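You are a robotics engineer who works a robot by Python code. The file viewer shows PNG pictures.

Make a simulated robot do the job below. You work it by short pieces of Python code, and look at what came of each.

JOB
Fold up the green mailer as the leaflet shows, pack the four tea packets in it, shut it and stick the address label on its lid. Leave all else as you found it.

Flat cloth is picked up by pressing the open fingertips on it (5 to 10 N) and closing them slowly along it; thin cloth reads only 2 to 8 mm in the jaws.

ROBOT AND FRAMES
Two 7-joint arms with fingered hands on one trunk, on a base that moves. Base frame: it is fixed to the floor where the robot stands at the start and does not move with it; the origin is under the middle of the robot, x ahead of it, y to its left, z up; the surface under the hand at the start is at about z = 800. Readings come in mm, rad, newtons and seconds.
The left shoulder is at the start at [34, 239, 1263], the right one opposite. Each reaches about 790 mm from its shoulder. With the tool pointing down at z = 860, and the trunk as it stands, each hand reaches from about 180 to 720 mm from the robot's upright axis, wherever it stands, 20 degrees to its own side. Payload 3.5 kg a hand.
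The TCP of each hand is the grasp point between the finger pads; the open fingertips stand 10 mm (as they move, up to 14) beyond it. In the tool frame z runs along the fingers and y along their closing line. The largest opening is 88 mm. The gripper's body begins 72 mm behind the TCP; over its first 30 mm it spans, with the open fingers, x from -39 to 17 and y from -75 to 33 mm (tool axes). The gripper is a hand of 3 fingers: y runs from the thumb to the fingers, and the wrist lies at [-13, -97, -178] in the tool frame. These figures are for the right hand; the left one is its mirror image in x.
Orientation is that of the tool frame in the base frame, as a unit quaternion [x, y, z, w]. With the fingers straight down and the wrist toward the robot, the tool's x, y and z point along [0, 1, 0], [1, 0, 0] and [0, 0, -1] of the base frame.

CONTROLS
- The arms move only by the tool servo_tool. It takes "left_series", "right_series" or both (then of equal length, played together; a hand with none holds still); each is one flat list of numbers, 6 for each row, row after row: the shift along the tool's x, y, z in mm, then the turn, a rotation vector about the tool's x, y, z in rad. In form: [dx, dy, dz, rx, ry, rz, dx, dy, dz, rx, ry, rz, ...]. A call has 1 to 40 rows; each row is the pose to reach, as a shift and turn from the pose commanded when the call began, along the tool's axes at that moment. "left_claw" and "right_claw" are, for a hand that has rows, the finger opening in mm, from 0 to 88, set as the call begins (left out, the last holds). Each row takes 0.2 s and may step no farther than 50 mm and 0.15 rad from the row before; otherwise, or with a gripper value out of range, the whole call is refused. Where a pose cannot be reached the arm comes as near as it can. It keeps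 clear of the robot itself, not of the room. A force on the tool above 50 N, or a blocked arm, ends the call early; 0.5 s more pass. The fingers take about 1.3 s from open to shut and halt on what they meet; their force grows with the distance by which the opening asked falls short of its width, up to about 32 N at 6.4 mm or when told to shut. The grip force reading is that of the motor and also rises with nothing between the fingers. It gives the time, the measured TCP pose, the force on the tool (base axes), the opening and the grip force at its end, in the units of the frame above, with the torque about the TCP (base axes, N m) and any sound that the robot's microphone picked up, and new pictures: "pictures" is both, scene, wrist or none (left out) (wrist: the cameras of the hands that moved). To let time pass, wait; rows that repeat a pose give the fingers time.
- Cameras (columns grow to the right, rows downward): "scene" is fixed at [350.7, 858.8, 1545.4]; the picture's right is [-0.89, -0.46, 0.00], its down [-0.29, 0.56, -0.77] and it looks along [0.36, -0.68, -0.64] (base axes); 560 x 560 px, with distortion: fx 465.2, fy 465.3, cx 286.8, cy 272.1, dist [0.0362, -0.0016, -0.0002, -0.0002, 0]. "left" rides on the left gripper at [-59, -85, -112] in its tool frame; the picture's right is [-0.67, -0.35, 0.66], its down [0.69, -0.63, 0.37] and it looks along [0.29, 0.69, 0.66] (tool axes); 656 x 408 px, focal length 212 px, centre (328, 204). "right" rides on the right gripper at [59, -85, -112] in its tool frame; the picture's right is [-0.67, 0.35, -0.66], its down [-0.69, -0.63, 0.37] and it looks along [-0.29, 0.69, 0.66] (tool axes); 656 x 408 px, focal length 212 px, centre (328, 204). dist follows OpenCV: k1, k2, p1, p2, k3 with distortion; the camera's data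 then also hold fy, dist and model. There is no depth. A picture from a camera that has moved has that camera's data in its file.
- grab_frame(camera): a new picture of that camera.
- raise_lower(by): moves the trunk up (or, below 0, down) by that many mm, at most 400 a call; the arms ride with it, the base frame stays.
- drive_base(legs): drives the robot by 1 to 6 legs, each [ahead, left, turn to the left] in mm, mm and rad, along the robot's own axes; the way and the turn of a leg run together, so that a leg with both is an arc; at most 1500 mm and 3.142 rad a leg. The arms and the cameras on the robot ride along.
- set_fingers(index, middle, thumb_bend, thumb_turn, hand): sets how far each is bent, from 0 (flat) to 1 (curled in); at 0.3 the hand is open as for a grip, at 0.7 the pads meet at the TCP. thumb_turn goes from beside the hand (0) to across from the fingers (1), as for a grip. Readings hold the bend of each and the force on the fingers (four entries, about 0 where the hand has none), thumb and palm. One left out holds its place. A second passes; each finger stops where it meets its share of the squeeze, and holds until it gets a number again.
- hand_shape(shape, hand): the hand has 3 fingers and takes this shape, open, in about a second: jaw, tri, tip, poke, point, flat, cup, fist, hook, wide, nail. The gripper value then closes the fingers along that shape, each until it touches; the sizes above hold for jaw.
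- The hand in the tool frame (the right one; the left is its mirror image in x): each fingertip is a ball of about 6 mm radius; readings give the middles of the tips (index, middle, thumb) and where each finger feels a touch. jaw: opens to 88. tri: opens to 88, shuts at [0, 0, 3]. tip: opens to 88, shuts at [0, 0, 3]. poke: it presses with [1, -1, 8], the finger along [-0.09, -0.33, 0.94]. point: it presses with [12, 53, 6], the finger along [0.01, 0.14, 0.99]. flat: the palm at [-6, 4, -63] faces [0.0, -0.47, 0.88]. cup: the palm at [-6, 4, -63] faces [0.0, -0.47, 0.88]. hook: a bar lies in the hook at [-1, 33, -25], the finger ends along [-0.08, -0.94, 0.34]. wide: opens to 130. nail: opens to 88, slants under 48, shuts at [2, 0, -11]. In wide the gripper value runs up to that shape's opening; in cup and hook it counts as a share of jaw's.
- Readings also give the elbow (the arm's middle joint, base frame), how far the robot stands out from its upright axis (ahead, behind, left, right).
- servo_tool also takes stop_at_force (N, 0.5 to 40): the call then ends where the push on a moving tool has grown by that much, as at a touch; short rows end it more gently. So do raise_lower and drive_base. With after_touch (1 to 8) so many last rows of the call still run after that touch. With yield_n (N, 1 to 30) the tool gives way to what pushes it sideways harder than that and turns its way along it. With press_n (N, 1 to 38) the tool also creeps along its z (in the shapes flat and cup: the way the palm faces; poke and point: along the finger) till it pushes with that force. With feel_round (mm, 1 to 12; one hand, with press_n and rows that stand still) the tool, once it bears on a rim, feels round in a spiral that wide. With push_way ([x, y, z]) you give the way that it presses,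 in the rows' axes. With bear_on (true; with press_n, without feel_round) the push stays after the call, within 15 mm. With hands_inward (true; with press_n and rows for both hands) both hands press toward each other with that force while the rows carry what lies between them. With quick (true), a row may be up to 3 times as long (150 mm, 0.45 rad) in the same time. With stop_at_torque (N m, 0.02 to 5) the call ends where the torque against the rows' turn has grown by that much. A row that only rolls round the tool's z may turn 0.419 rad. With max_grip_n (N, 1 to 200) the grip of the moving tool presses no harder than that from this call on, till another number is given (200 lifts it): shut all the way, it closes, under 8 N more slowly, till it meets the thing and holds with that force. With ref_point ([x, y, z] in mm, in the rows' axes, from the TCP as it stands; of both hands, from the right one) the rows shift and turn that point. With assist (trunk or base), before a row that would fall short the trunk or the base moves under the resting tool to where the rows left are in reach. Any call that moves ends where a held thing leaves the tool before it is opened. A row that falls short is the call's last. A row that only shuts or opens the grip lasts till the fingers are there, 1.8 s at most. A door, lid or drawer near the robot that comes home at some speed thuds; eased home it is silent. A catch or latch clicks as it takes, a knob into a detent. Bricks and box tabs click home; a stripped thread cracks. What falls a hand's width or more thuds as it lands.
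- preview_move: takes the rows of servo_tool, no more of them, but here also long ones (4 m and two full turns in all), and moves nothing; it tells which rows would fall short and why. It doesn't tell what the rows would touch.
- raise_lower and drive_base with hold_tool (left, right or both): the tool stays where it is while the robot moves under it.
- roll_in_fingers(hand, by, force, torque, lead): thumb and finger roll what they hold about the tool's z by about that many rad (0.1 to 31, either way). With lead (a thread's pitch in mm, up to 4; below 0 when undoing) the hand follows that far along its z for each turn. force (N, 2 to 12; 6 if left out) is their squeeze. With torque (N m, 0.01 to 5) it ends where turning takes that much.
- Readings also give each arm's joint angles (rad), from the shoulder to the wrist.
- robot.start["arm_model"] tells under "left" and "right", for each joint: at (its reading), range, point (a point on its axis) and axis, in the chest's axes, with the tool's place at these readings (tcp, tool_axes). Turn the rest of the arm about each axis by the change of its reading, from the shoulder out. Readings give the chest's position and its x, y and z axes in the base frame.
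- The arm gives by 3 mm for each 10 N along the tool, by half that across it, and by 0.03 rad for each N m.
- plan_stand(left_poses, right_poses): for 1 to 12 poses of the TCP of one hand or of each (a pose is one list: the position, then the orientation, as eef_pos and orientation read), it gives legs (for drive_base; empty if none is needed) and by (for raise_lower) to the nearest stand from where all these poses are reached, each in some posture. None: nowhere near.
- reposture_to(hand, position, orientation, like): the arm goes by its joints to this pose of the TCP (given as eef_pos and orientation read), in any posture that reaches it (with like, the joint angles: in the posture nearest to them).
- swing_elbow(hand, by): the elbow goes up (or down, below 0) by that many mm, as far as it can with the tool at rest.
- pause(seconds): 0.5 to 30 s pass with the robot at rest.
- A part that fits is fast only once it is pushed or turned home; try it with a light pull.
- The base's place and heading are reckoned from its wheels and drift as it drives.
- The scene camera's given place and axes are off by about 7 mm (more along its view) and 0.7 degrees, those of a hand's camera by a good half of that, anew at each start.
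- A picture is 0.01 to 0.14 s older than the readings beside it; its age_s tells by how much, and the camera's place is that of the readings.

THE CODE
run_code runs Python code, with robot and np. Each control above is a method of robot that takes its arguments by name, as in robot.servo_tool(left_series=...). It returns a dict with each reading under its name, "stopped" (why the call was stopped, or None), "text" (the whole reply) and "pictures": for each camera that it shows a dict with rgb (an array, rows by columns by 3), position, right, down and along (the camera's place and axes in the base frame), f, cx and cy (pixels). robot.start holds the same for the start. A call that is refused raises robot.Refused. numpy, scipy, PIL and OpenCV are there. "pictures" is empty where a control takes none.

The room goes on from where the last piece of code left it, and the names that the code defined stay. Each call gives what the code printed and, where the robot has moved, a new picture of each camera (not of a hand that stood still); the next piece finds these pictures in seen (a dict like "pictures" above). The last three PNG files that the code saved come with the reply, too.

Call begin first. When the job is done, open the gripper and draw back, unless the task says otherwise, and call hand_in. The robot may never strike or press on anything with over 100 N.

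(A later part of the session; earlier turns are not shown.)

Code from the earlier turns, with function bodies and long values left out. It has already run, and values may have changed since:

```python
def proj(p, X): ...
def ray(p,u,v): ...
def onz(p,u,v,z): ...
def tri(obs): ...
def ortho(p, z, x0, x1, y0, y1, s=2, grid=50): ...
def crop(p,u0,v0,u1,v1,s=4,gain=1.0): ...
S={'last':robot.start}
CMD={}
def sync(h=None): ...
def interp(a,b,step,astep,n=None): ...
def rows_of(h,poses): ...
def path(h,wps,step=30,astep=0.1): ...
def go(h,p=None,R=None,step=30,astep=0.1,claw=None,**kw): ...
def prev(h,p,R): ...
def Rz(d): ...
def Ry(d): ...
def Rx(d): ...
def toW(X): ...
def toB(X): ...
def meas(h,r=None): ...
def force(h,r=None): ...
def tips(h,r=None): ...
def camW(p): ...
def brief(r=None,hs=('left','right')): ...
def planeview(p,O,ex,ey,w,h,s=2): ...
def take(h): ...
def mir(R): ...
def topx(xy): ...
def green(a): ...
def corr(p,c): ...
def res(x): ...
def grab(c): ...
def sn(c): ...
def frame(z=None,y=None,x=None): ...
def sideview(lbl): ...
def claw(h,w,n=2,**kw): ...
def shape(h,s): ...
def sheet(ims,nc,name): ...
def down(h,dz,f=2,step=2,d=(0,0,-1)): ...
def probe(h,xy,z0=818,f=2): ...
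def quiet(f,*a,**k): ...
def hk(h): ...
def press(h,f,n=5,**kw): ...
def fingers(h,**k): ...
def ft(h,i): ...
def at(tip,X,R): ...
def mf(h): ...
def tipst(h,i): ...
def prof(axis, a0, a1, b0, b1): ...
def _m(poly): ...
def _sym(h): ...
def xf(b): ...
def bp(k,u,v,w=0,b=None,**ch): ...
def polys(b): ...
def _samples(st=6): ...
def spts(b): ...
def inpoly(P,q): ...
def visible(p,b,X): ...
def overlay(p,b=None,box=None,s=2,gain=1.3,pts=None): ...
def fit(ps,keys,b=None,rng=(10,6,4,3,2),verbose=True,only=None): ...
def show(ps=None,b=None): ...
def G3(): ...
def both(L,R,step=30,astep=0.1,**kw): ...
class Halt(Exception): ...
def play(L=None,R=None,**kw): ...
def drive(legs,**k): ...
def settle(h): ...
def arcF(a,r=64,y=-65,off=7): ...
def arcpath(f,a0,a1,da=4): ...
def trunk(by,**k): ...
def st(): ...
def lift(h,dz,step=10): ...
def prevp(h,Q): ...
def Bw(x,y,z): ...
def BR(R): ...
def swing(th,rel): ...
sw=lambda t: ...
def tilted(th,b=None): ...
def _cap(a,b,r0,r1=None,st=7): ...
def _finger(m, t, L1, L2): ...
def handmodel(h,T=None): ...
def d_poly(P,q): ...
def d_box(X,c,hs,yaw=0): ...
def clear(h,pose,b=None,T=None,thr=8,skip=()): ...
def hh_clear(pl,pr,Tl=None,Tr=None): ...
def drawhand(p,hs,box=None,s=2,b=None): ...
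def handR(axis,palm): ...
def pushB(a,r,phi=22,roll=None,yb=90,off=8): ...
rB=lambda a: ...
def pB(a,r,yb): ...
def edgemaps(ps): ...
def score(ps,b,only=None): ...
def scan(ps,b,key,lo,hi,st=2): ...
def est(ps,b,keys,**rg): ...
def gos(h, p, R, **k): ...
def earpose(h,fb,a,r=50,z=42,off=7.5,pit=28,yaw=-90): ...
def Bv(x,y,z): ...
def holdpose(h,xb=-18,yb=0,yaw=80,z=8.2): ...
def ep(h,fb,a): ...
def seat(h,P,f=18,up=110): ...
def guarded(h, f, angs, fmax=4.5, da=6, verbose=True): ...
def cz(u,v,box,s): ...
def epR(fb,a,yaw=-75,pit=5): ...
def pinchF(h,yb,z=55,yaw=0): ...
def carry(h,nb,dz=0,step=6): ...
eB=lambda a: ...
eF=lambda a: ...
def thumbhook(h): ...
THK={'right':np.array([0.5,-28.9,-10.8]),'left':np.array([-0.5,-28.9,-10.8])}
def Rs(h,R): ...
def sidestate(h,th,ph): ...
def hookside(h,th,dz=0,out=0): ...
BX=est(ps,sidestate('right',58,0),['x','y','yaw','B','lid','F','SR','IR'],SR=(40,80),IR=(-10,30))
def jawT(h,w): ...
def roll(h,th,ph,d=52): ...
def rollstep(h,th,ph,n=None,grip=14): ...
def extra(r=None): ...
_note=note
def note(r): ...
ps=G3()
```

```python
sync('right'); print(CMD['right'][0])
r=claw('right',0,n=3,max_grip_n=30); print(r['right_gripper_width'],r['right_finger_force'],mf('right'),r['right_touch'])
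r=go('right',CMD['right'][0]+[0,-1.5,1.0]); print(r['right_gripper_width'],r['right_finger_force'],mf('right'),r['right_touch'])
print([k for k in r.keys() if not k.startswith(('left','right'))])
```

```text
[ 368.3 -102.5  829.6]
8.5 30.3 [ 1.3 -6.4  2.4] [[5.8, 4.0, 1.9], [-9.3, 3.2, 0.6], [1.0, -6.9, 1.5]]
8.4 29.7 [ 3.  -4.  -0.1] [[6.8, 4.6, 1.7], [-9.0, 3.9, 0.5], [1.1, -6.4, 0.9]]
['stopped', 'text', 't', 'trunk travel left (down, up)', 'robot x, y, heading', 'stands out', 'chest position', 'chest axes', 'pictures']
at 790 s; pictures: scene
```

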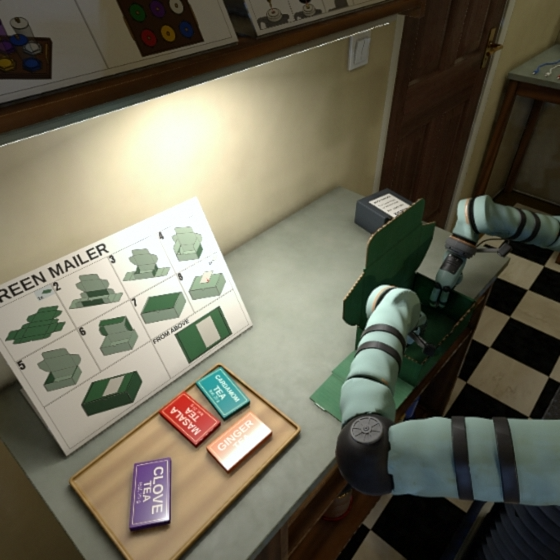

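```python
KNOWN=set(S['last'].keys())
LOG=[]
def note(r):
    LOG.append(r['text'])
    ex=[l for l in extra(r) if not l.startswith('stopped')]
    ex+=[l for l in r['text'].split('\n') if l not in ex and any(k in l for k in('sound','click','heard','micro','thud'))]
    if ex: print('   >>',ex)
    return _note(r)
for w in (12,16,22):
    r=claw('right',w,n=3,max_grip_n=30); print(w,r['right_gripper_width'],r['right_finger_force'],mf('right'),r['right_finger forces'],r['right_touch'])
ps=G3(); crop(ps[0],380,250,490,350,8,1.8).save('a.png'); crop(ps[1],180,40,380,220,5,2).save('b.png'); crop(ps[2],200,60,480,330,4,1.8).save('c.png')
```

```text
>> ['heard: click, click']
12 13.4 0.1 [ 0.2  0.1 -0. ] [0.8, 0.4, 0.0, 0.0, 1.2, 0.0] [[5.7, 4.6, 2.3], [-7.8, 4.0, 1.4], [0.8, -4.1, 1.0]]
   >> ['heard: click, click']
Traceback (most recent call last):
  File "code83", line 10, in <module>
    r=claw('right',w,n=3,max_grip_n=30); print(w,r['right_gripper_width'],r['right_finger_force'],mf('right'),r['right_finger forces'],r['right_touch'])
                                                                                                                                       ~^^^^^^^^^^^^^^^
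KeyError: 'right_touch'
at 795 s; pictures: scene, right
```

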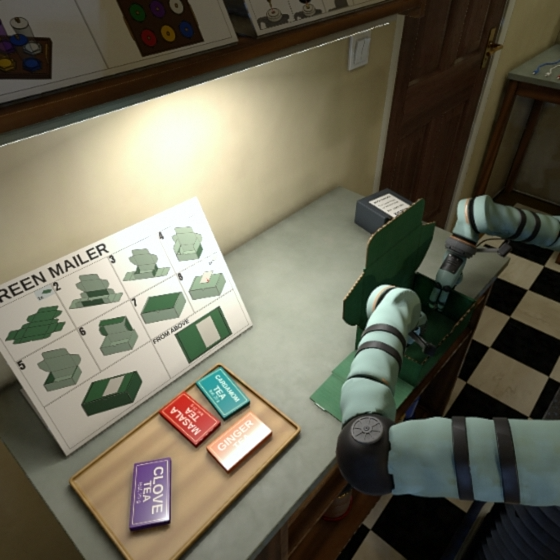

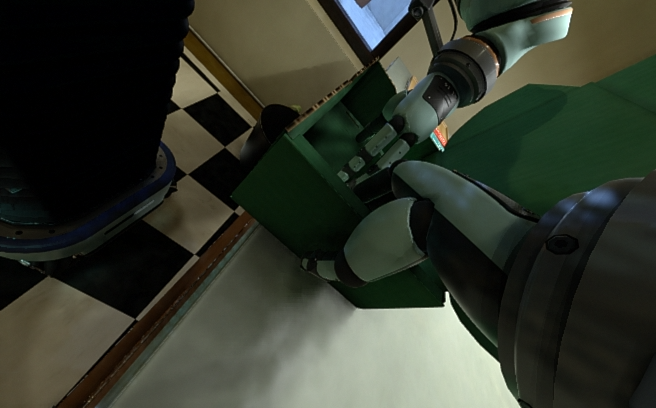

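```python
print(LOG[-2]); print(LOG[-1])
r=claw('right',34,n=3); print(r['right_gripper_width'],mf('right'),r['right_finger forces'])
ps=G3(); crop(ps[0],380,250,490,350,8,1.8).save('a.png'); crop(ps[1],180,40,380,220,5,2).save('b.png'); crop(ps[2],200,60,480,330,4,1.8).save('c.png')
```

```text
t: 794.5
left_eef_pos: [418.2, 171.7, 811.5]
left_orientation: [0.995, -0.094, 0.002, 0.011]
left_wrist_force: [-1.0, 3.9, 19.6]
left_mean force: [-0.67, 2.02, 19.42]
left_still pressing with: 20
left_wrist_torque: [-0.64, 0.0, -0.02]
left_gripper_width: 76.3
left_finger_force: 0.0
left_shape: jaw
left_bend: [0.3, 0.3, 0.38, 0.97]
left_finger forces: [0.1, 16.1, 0.1, 0.0, 3.8, 0.0]
left_fingertips: [[-4.4, 49.0, 1.7], [9.2, 49.2, 3.3], [-0.6, -45.3, 0.8]]
left_touch: [-, [7.9, 53.3, 9.0], [-3.4, -51.2, 6.5]]
left_joint angles: [1.23, 0.853, -1.155, 1.84, 1.758, -1.021, -0.098]
left_elbow: [393.7, 549.6, 1014.2]
right_eef_pos: [386.0, 36.7, 828.9]
right_orientation: [0.134, 0.991, -0.009, -0.001]
right_wrist_force: [0.7, 0.2, 0.1]
right_mean force: [-0.44, -0.9, -0.3]
right_wrist_torque: [0.02, -0.03, 0.02]
right_gripper_width: 14.8
right_finger_force: 0.0
right_shape: jaw
right_bend: [0.62, 0.63, 0.63, 1.0]
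right_finger forces: [0.0, 0.0, 0.0, 0.0, 0.1, 0.0]
right_fingertips: [[4.5, 14.2, 3.4], [-9.0, 13.5, 3.1], [0.1, -14.8, 2.8]]
right_joint angles: [0.85, 0.757, -0.552, 1.857, 1.911, -1.674, -0.133]
right_elbow: [134.2, -199.8, 932.8]
right joints allow a turn about the tool's z of: [1.92, -4.014]
trunk travel left (down, up): [-179.0, 276.0]
robot x, y, heading: [-33.0, 259.7, -0.259]
stands out: [528.0, 245.0, 452.0, 477.0]
chest position: [-2.5, 253.5, 1099.5]
chest axes: [[0.9459, -0.2544, -0.2011], [0.2597, 0.9657, -0.0001], [0.1942, -0.0521, 0.9796]]
heard: click, click
t: 795.1
left_eef_pos: [418.1, 172.0, 811.7]
left_orientation: [0.995, -0.095, 0.002, 0.013]
left_wrist_force: [-0.3, 1.9, 20.6]
left_mean force: [-1.14, 2.9, 20.32]
left_still pressing with: 20
left_wrist_torque: [-0.53, -0.01, 0.01]
left_gripper_width: 76.3
left_finger_force: 0.0
left_shape: jaw
left_bend: [0.3, 0.3, 0.38, 0.97]
left_finger forces: [0.1, 15.4, 0.0, 0.0, 5.0, 0.0]
left_fingertips: [[-4.4, 49.0, 1.7], [9.3, 49.7, 4.3], [-0.6, -45.3, 0.8]]
left_touch: [-, [8.0, 53.5, 10.1], [-4.2, -51.5, 7.5]]
left_joint angles: [1.227, 0.855, -1.154, 1.841, 1.759, -1.018, -0.103]
left_elbow: [394.0, 554.2, 1014.4]
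right_eef_pos: [386.0, 36.8, 828.8]
right_orientation: [0.135, 0.991, -0.01, -0.001]
right_wrist_force: [-0.7, -0.3, 0.3]
right_mean force: [0.02, -0.04, 0.15]
right_wrist_torque: [0.02, 0.02, -0.03]
right_gripper_width: 14.9
right_finger_force: 0.1
right_shape: jaw
right_bend: [0.62, 0.63, 0.63, 1.0]
right_finger forces: [0.0, 0.0, 0.0, 0.0, 0.1, 0.1]
right_fingertips: [[4.5, 14.2, 3.4], [-9.0, 13.5, 3.1], [0.1, -14.8, 2.8]]
right_joint angles: [0.85, 0.757, -0.552, 1.855, 1.911, -1.674, -0.134]
right_elbow: [135.4, -199.2, 932.9]
trunk travel left (down, up): [-179.0, 276.0]
robot x, y, heading: [-33.0, 259.7, -0.259]
stands out: [528.0, 245.0, 452.0, 477.0]
chest position: [-2.6, 253.7, 1099.5]
chest axes: [[0.946, -0.2545, -0.201], [0.2597, 0.9657, -0.0003], [0.1941, -0.052, 0.9796]]
32.8 [-0.1 -0.   0.1] [0.0, 0.1, 0.1, 0.1, 0.0, 0.0]
at 799 s; pictures: scene, right, a.png, b.png, c.png
```

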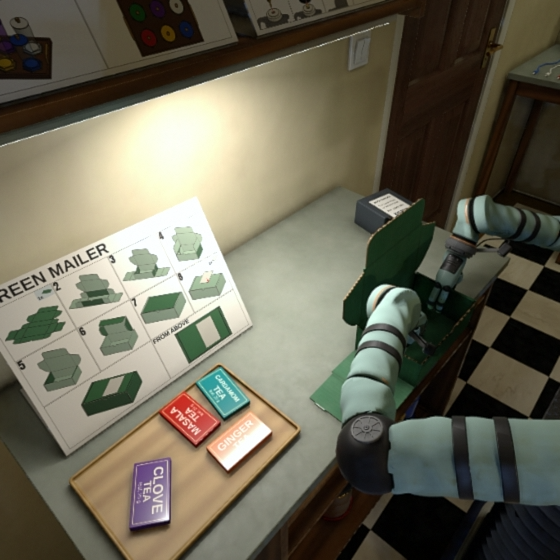

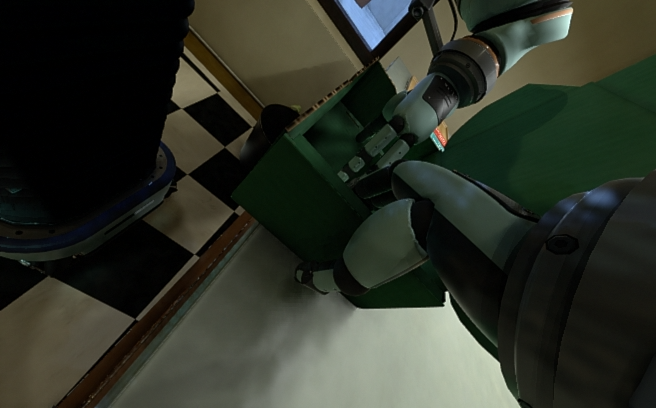

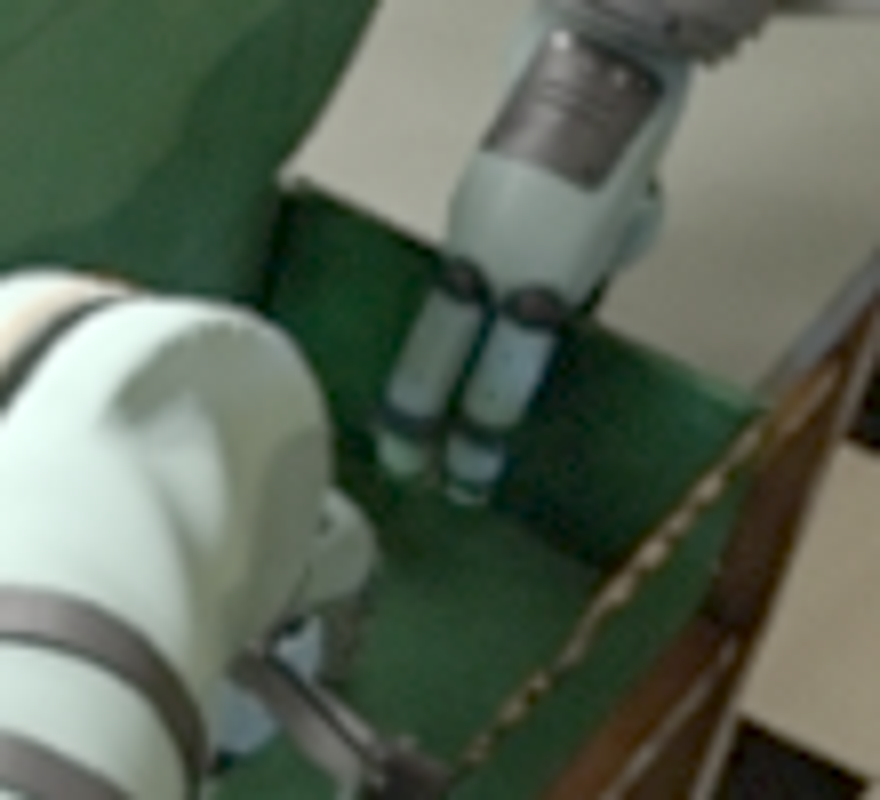

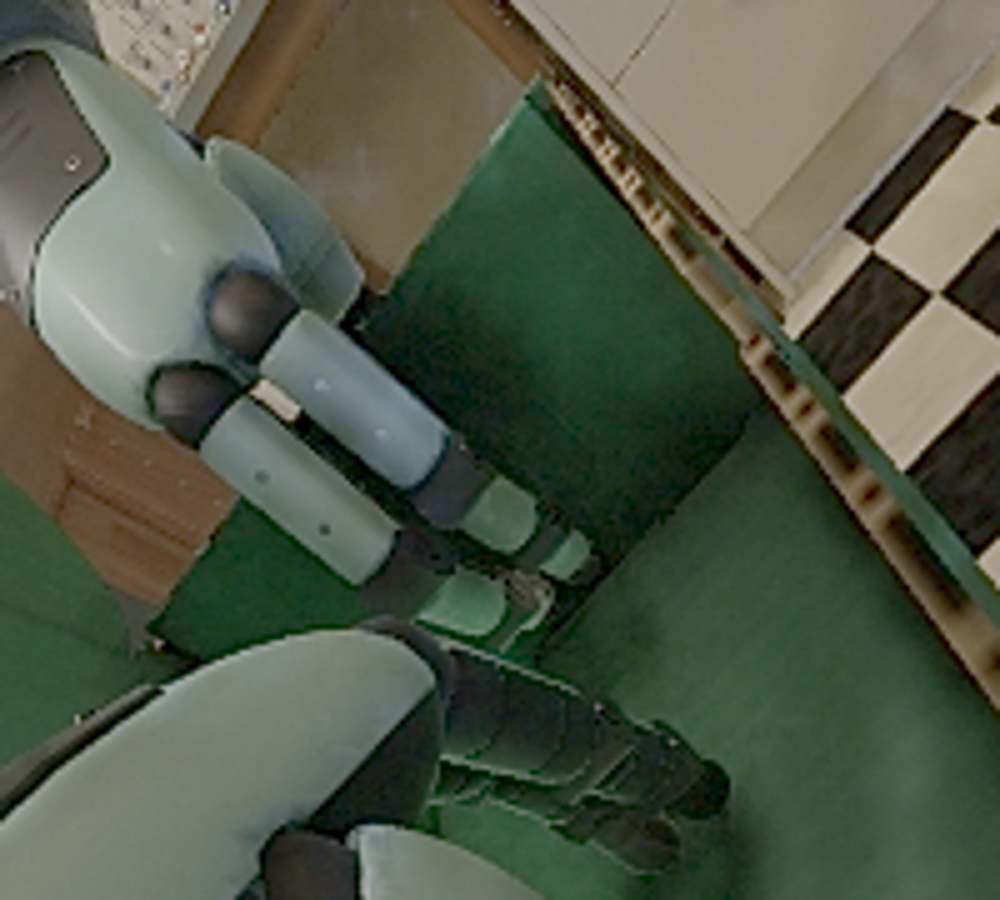

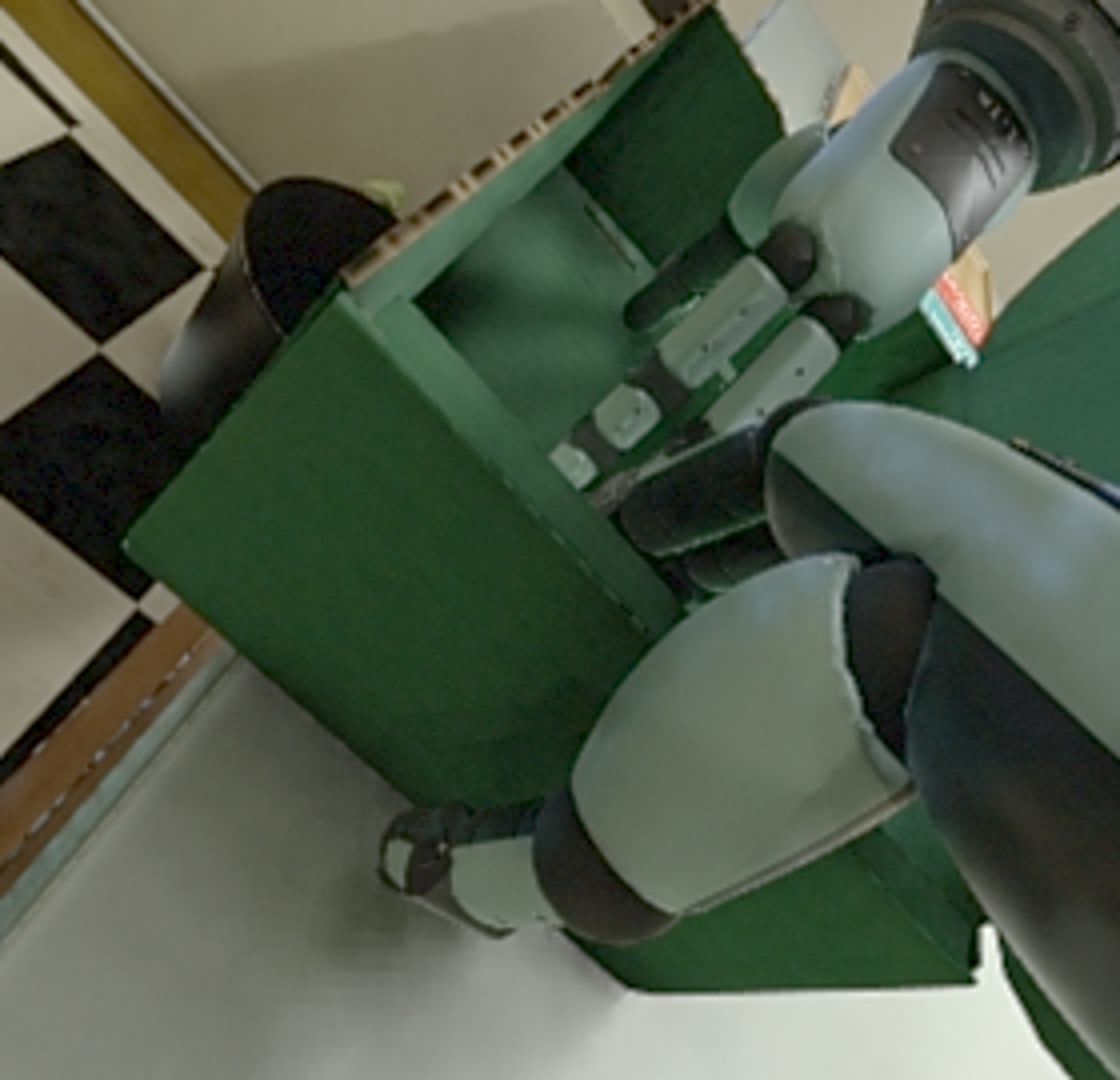

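```python
settle('right')
gos('right',CMD['right'][0]+[0,0,95],None,step=12)
gos('right',CMD['right'][0]+[-20,-60,30],None,step=25,claw=88,max_grip_n=30)
ps=G3(); BX=fit(ps,['x','y','yaw','F','B','lid','dL','dR','SR','eFL','eBL'],BX,rng=(5,4,3,2)); show(ps,BX)
for yb in(-32,-20,-10):
    P=holdpose('right',xb=-8,yb=yb,yaw=85); print(yb,P[0],clear('right',P,BX,jawT('right',88),thr=12))
    for th in (0,30,60,90):
        print('   ',th,hh_clear(hookside('left',th),P,None,jawT('right',88)))
    for th,ph in((55,0),(90,25),(90,66),(90,90),(90,120),(90,150),(90,180)):
        Q,w,pit,b_=roll('left',th,ph); print('   roll',th,ph,hh_clear(Q,P,jawT('left',w),jawT('right',88)), clear('left',Q,b_,jawT('left',w),thr=4) if yb==-32 else '')
```

```text
fit {'x': 373.0, 'y': 4.9, 'yaw': -0.4, 'F': 90.4, 'B': 89.6, 'lid': -2.8, 'dL': 2.5, 'dR': -1.6, 'SR': 88.7, 'eFL': 87.5, 'eBL': 86.2} n 1480 {'F': 224, 'B': 107, 'lid': 154, 'dL': 87, 'dR': 110, 'SR': 110, 'eFL': 74, 'eBL': 32} med 0.47
-32 [364.8 -27.1 810.2] middletip/floor:-1 indextip/floor:-1 thumbtip/floor:-0 middletip/table:2 indextip/table:2 thumbtip/table:2 index/floor:6 middle/floor:7 thumb/floor:8 index/table:9 middle/table:9 thumb/table:10
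    0 (153, 'indextip', 'middle')
    30 (129, 'indextip', 'middle')
    60 (99, 'middletip', 'palm')
    90 (53, 'middletip', 'palm')
   roll 55 0 (172, 'middletip', 'middle') middle/IL:-5 middletip/IL:-0 indextip/IL:0 index/IL:2
   roll 90 25 (99, 'middletip', 'middle') middletip/IL:-0 indextip/IL:0 middle/IL:4
   roll 90 66 (60, 'middletip', 'middle') middletip/IL:0 indextip/IL:0
   roll 90 90 (41, 'middletip', 'middle') indextip/IL:0 middletip/IL:0 thumbtip/SL:1 thumbtip/eFL:2
   roll 90 120 (24, 'middle', 'middle') indextip/IL:0 middletip/IL:0 thumbtip/SL:0 thumbtip/eFL:1 thumb/SL:3
   roll 90 150 (23, 'middle', 'middle') indextip/IL:0 thumbtip/SL:0 middletip/IL:0 thumbtip/eFL:1 thumb/SL:3
   roll 90 180 (43, 'middle', 'middle') indextip/IL:-0 thumbtip/SL:0 middletip/IL:0 thumbtip/eFL:1 thumb/SL:4
-20 [364.8 -15.1 810.2] middletip/floor:-1 indextip/floor:-1 thumbtip/floor:-0 middletip/table:2 indextip/table:2 thumbtip/table:2 index/floor:6 middle/floor:7 thumb/floor:8 index/table:9 middle/table:9 thumb/table:10
    0 (141, 'indextip', 'middle')
    30 (118, 'indextip', 'middle')
    60 (88, 'middletip', 'palm')
    90 (44, 'middletip', 'palm')
   roll 55 0 (161, 'middletip', 'middle') 
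   roll 90 25 (90, 'middletip', 'middle') 
   roll 90 66 (51, 'middletip', 'middle') 
   roll 90 90 (31, 'middletip', 'middle') 
   roll 90 120 (14, 'middle', 'middle') 
   roll 90 150 (13, 'middle', 'middle') 
   roll 90 180 (31, 'middle', 'middle') 
-10 [364.9  -5.1 810.2] middletip/floor:-1 indextip/floor:-1 thumbtip/floor:-0 middletip/table:2 indextip/table:2 thumbtip/table:2 index/floor:6 middle/floor:7 thumb/floor:8 index/table:9 middle/table:9 thumb/table:10
    0 (131, 'indextip', 'middle')
    30 (110, 'indextip', 'middle')
    60 (80, 'middletip', 'palm')
    90 (37, 'middletip', 'palm')
   roll 55 0 (151, 'middletip', 'middle') 
   roll 90 25 (82, 'indextip', 'palm') 
   roll 90 66 (43, 'middletip', 'middle') 
   roll 90 90 (23, 'middletip', 'middle') 
   roll 90 120 (6, 'middle', 'middle') 
   roll 90 150 (4, 'middle', 'middle') 
   roll 90 180 (21, 'middle', 'middle')
at 806 s; pictures: scene, right, a.png, b.png, c.png
```

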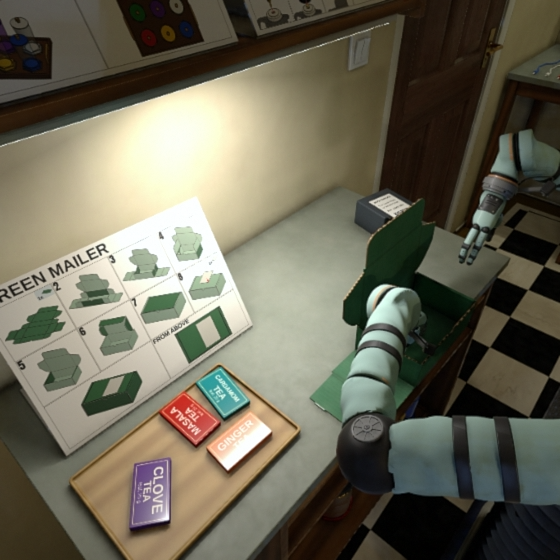

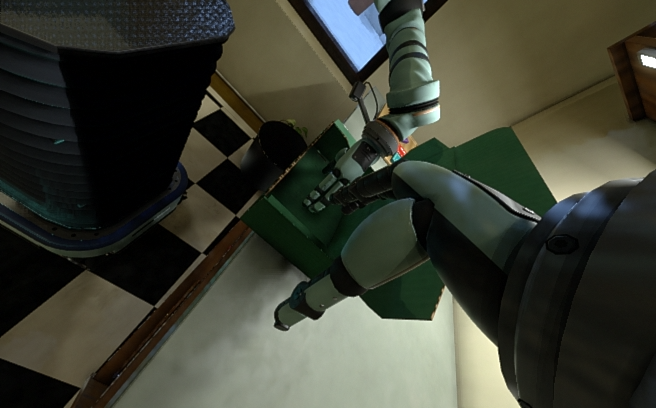

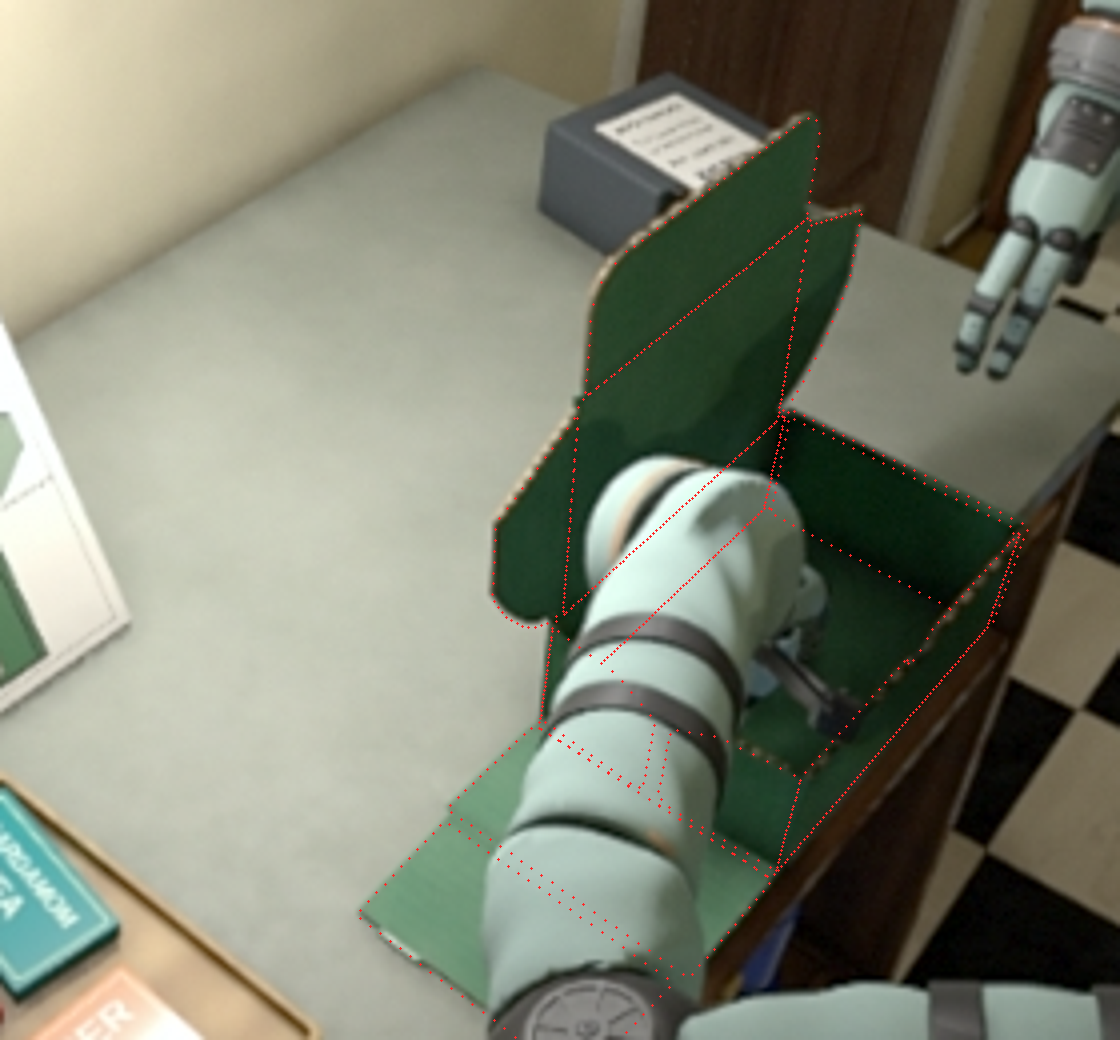

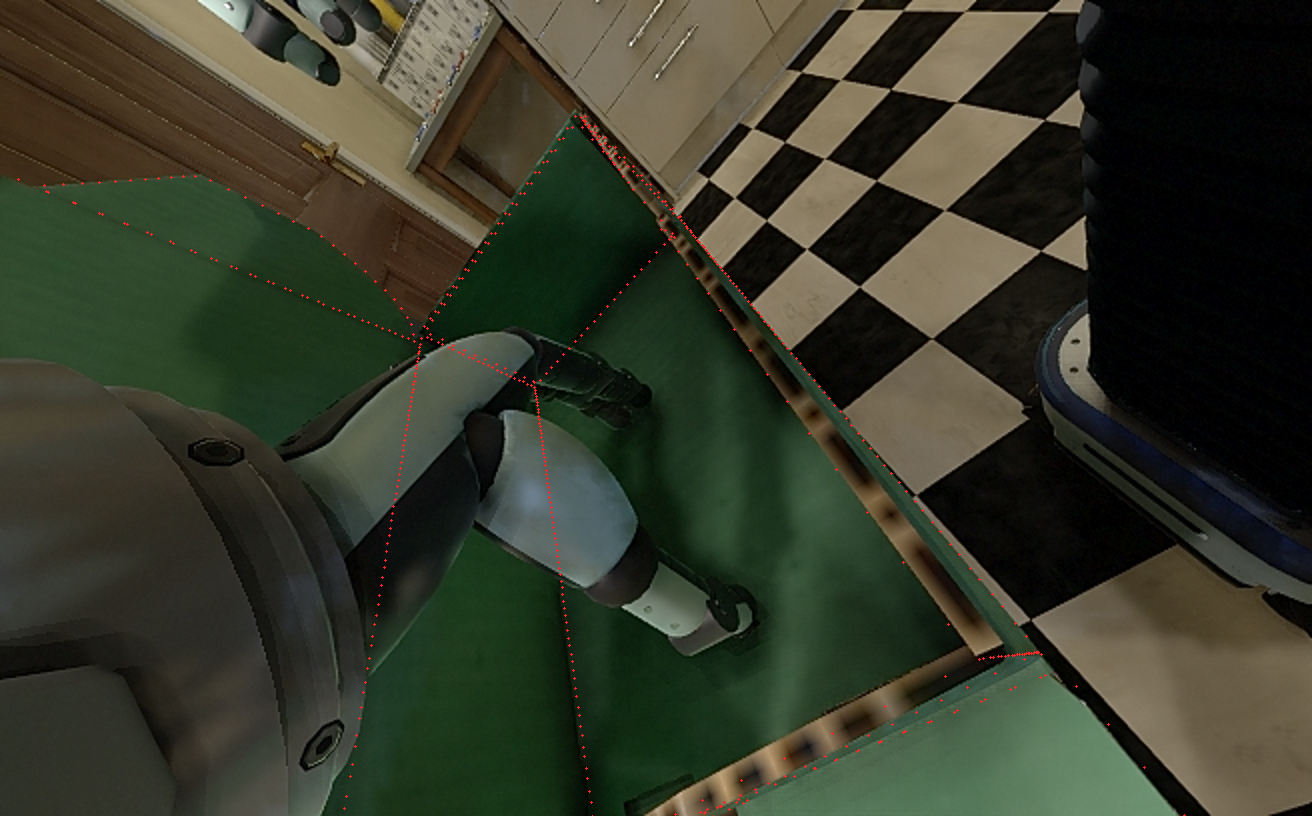

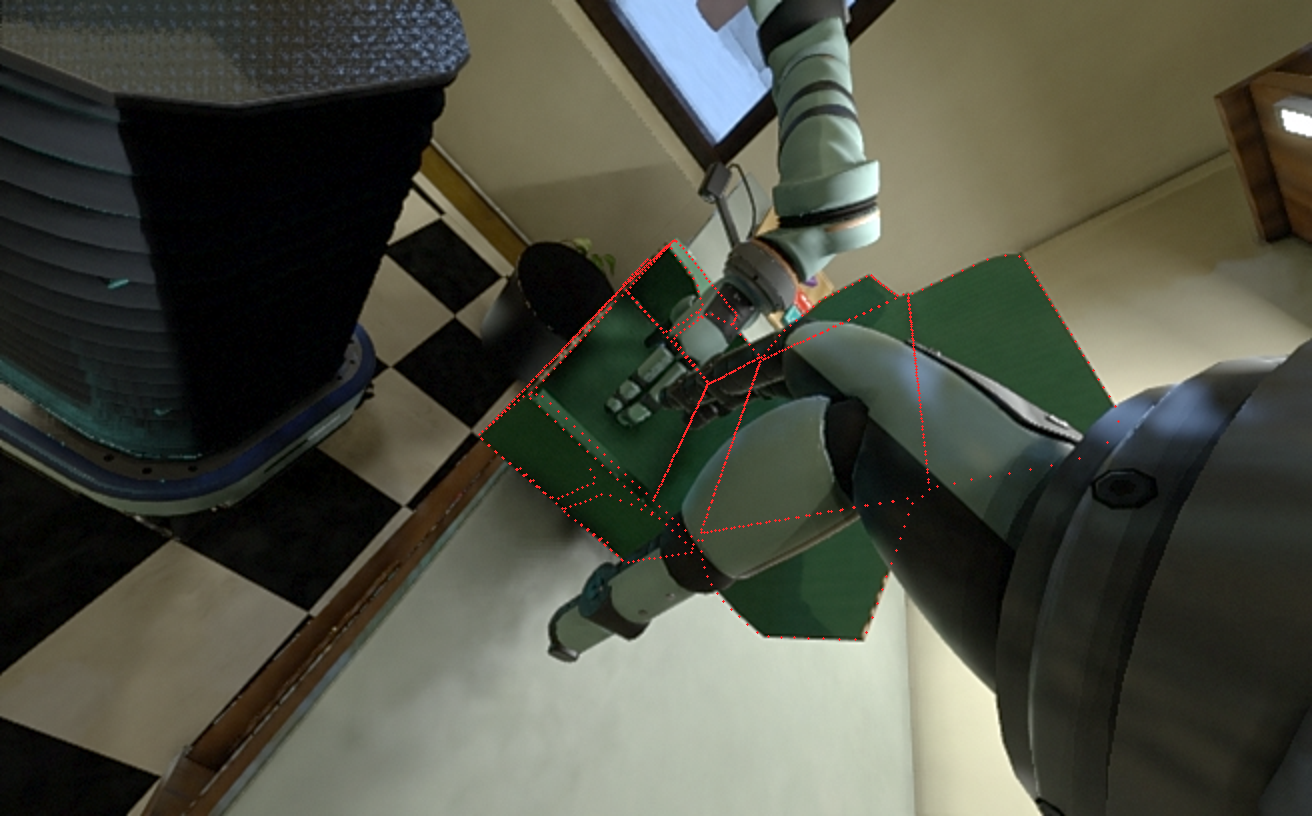

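```python
BX['SR']=90
lift('left',15,5); gos('left',CMD['left'][0]+[-8,0,100],None,step=15); gos('left',CMD['left'][0]+[-25,150,20],None,step=25)
ps=G3(); BX=fit(ps,['x','y','yaw','F','B','lid','dL','dR','eFL','eBL','SL'],BX,rng=(5,4,3,2)); show(ps,BX)
```

```text
!! left off by 8.6 mm 0.018 rad
fit {'x': 372.6, 'y': 4.8, 'yaw': -0.4, 'F': 90.5, 'B': 92.5, 'lid': -7.2, 'dL': -0.3, 'dR': -3.5, 'eFL': 86.7, 'eBL': 85.6, 'SL': 0.6} n 1701 {'F': 247, 'B': 102, 'lid': 154, 'dL': 49, 'dR': 102, 'eFL': 94, 'eBL': 58, 'SL': 94} med 0.46
at 813 s; pictures: scene, left, a.png, b.png, c.png
```

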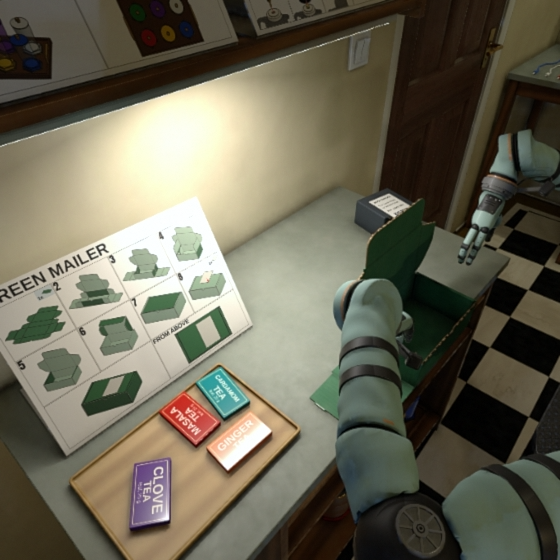

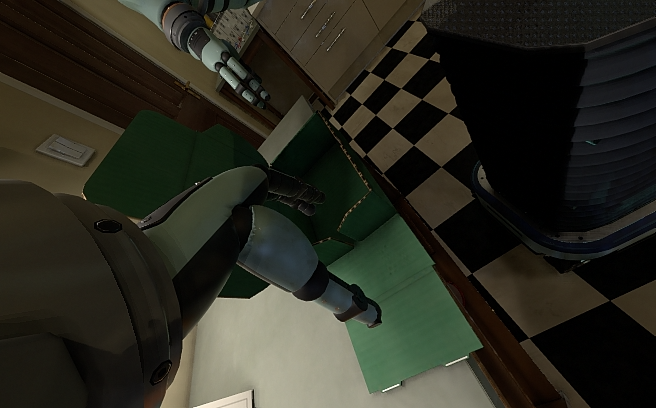

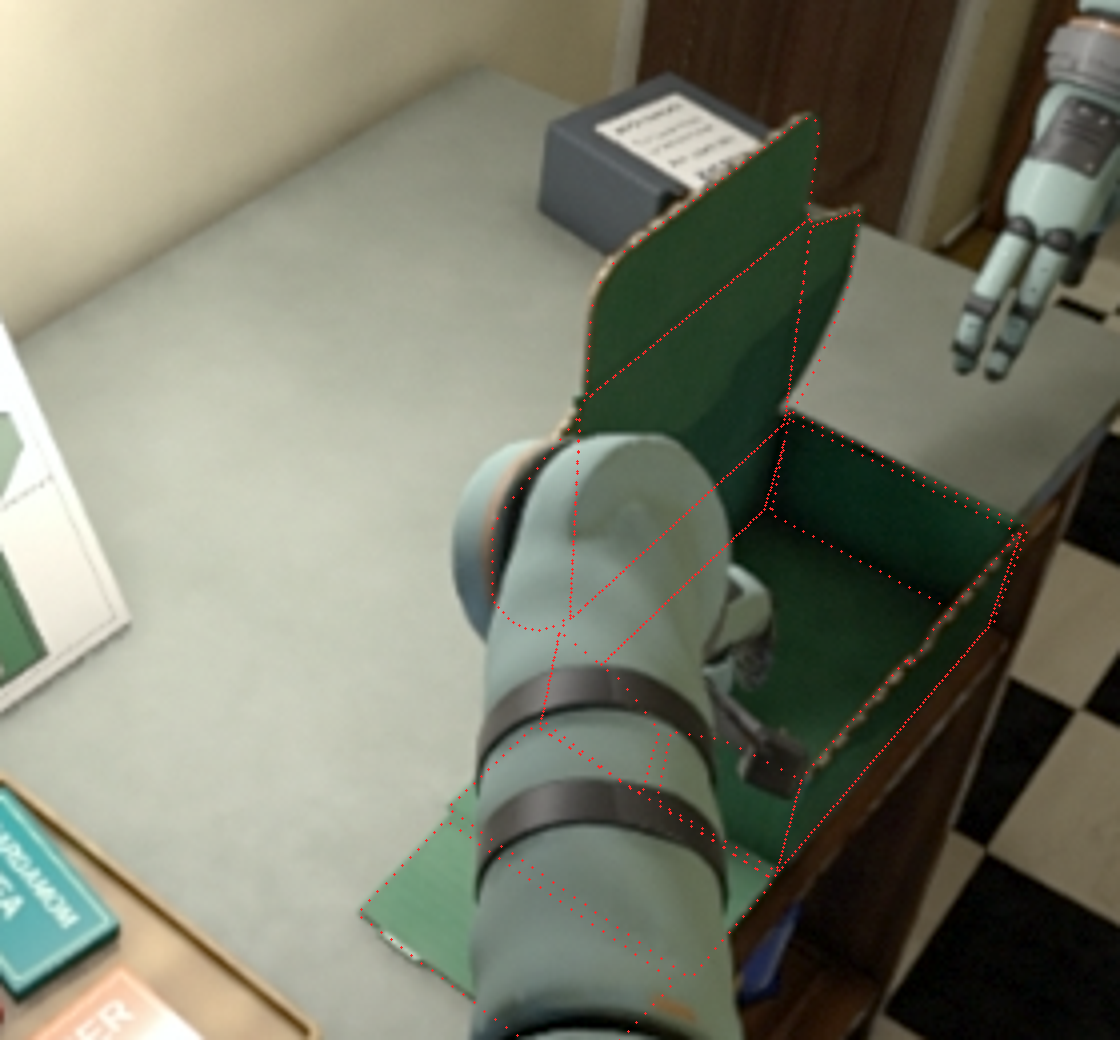

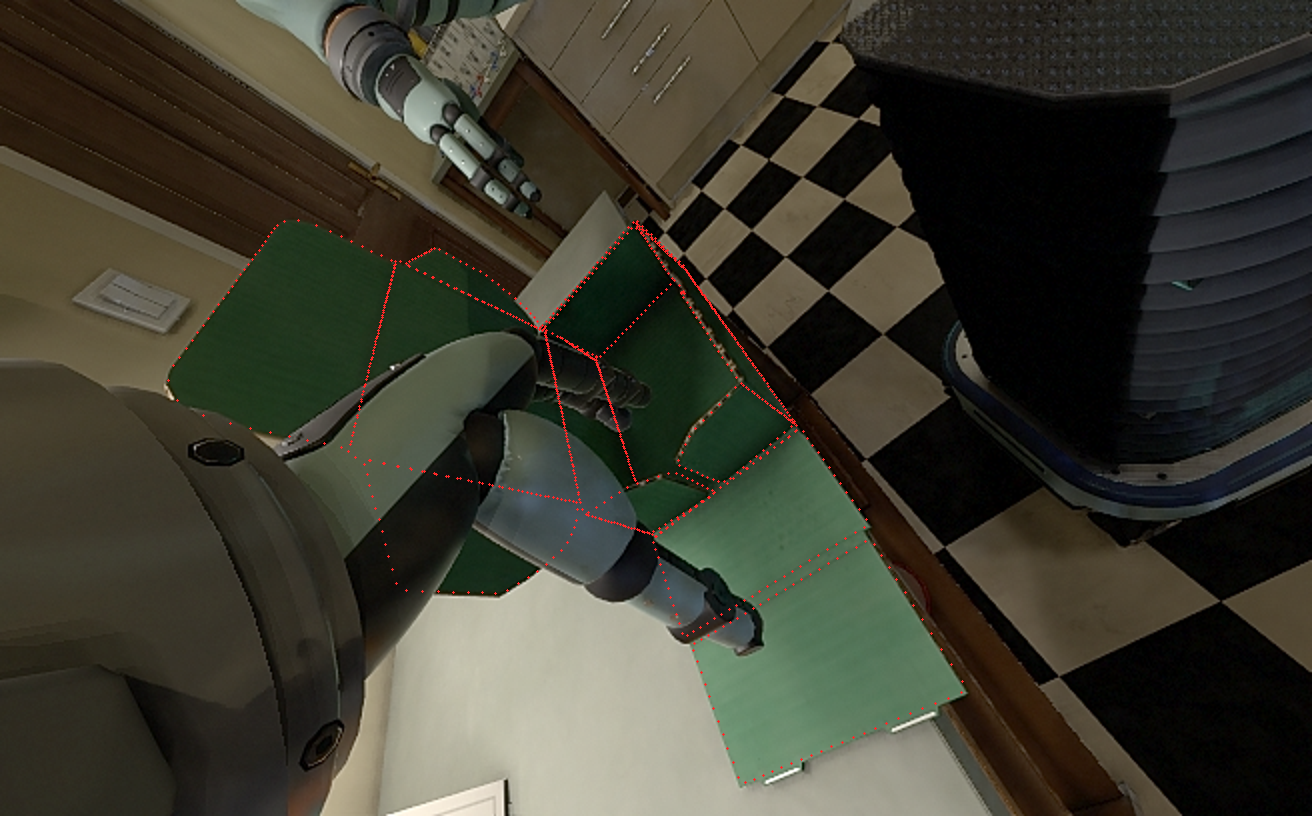

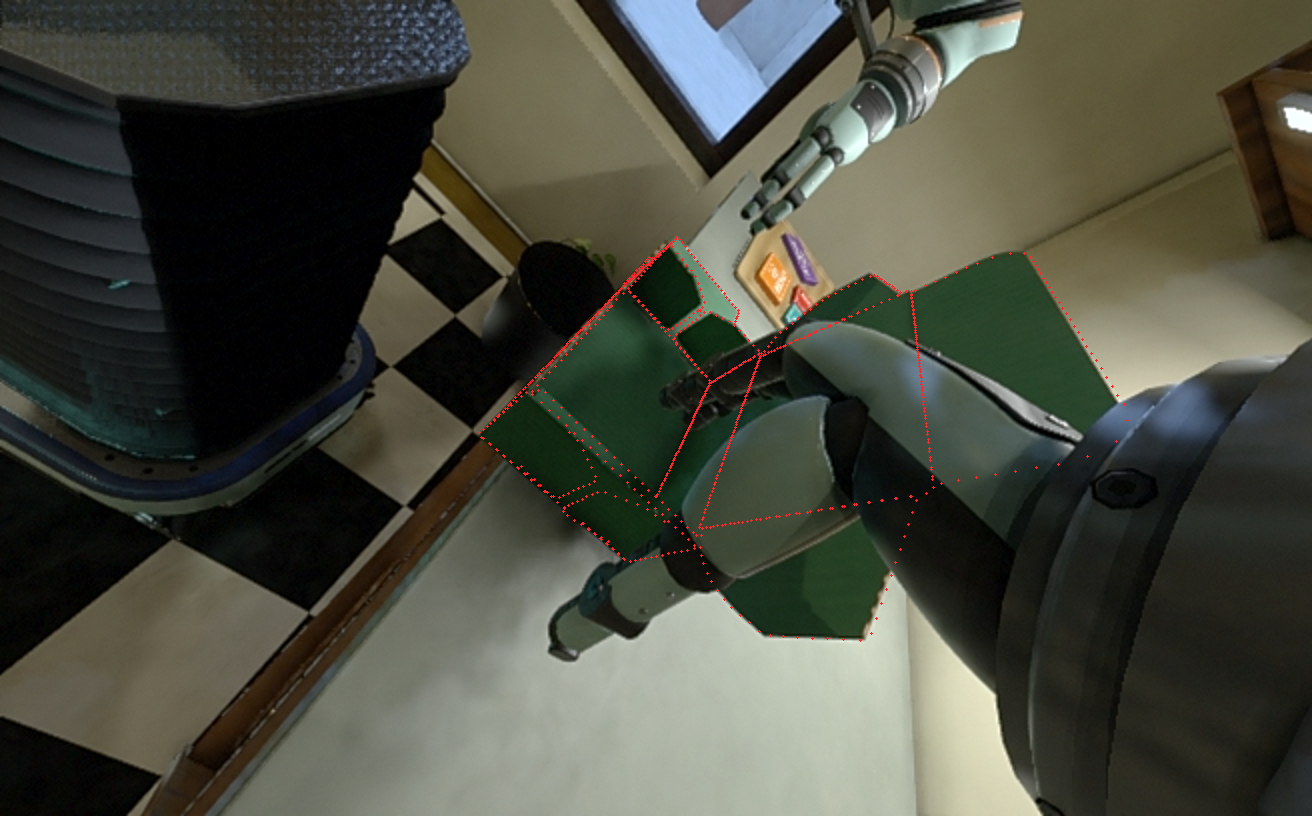

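```python
BX.update(B=90,lid=-3.5,dL=2,dR=-1.5,SL=0)
P=holdpose('right',xb=-8,yb=-32,yaw=85)
seat('right',P,20)
thumbhook('left')
Q0=hookside('left',0); print(Q0[0], THK)
for d in((0,70,30),(0,-6,25),(0,-6,1)):
    Q=(Q0[0]+Bv(*d),Q0[1]); print(d,clear('left',Q,BX,thr=10))
print(prevp('left',[(Q0[0]+Bv(0,70,30),Q0[1]),Q0]+[hookside('left',t) for t in(20,40,60,90)]))
```

```text
seated [363.4 -27.1 810.2] [0.1, 17.0, 0.0, 0.0, 3.5, 0.0]
[[-8.8, 78.0, -17.4], [9.1, 85.7, -13.1], [0.0, -29.4, -10.5]]
[336.9 232.5 795.3] {'right': array([  0.5, -28.9, -10.8]), 'left': array([ -0.5, -28.9, -10.8])}
(0, 70, 30) 
(0, -6, 25) 
(0, -6, 1) thumb/IL:-5 thumbtip/IL:-1 thumbtip/table:7 thumb/table:10
every row is in reach
at 833 s; pictures: scene, right, left
```

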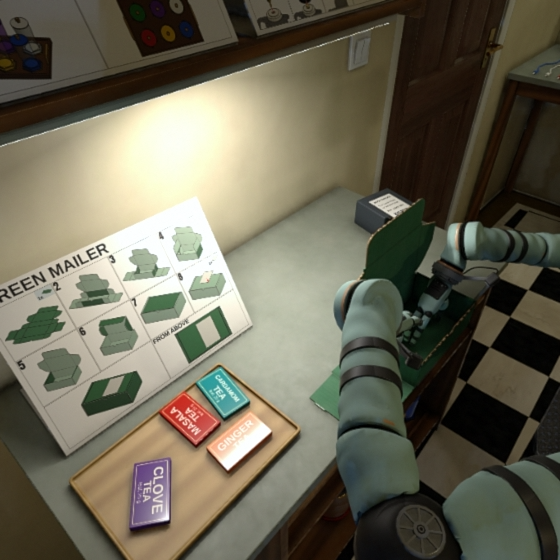

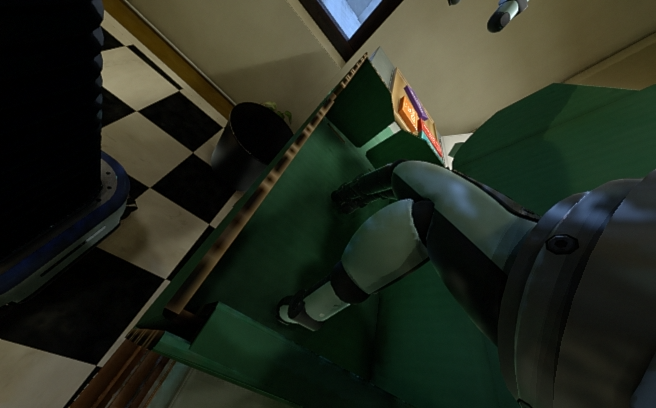

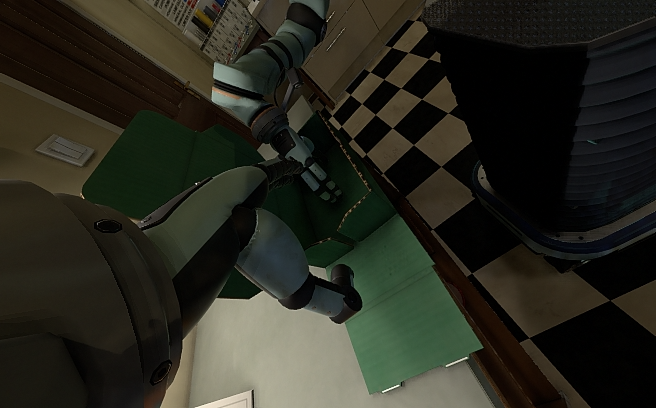

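```python
for d in((0,70,30),(0,-6,25),(0,-6,1)):
    print(d,clear('left',hookside('left',*d),BX,thr=10))
Q=hookside('left',0,70,30); gos('left',Q[0],Q[1],step=25); settle('left')
Q=hookside('left',0,-6,25); gos('left',Q[0],Q[1],step=12); print(mf('left'),meas('left')[0]-Q[0])
Q=hookside('left',0,-6,1); gos('left',Q[0],Q[1],step=6); print(mf('left'),meas('left')[0]-Q[0],S['last']['left_finger forces'])
ps=G3(); show(ps,BX)
```

```text
(0, 70, 30) 
(0, -6, 25) thumbtip/table:6 thumb/table:10
(0, -6, 1) thumb/IL:1 thumbtip/IL:6 thumbtip/table:7 thenar/IL:7 thumb/table:10
[0.3 0.1 0.4] [-3.   0.1  1.1]
[0.1 0.1 0.1] [-1.4  1.   2. ] [0.0, 0.0, 0.1, 0.0, 0.0, 0.0]
at 843 s; pictures: scene, left, a.png, b.png, c.png
```

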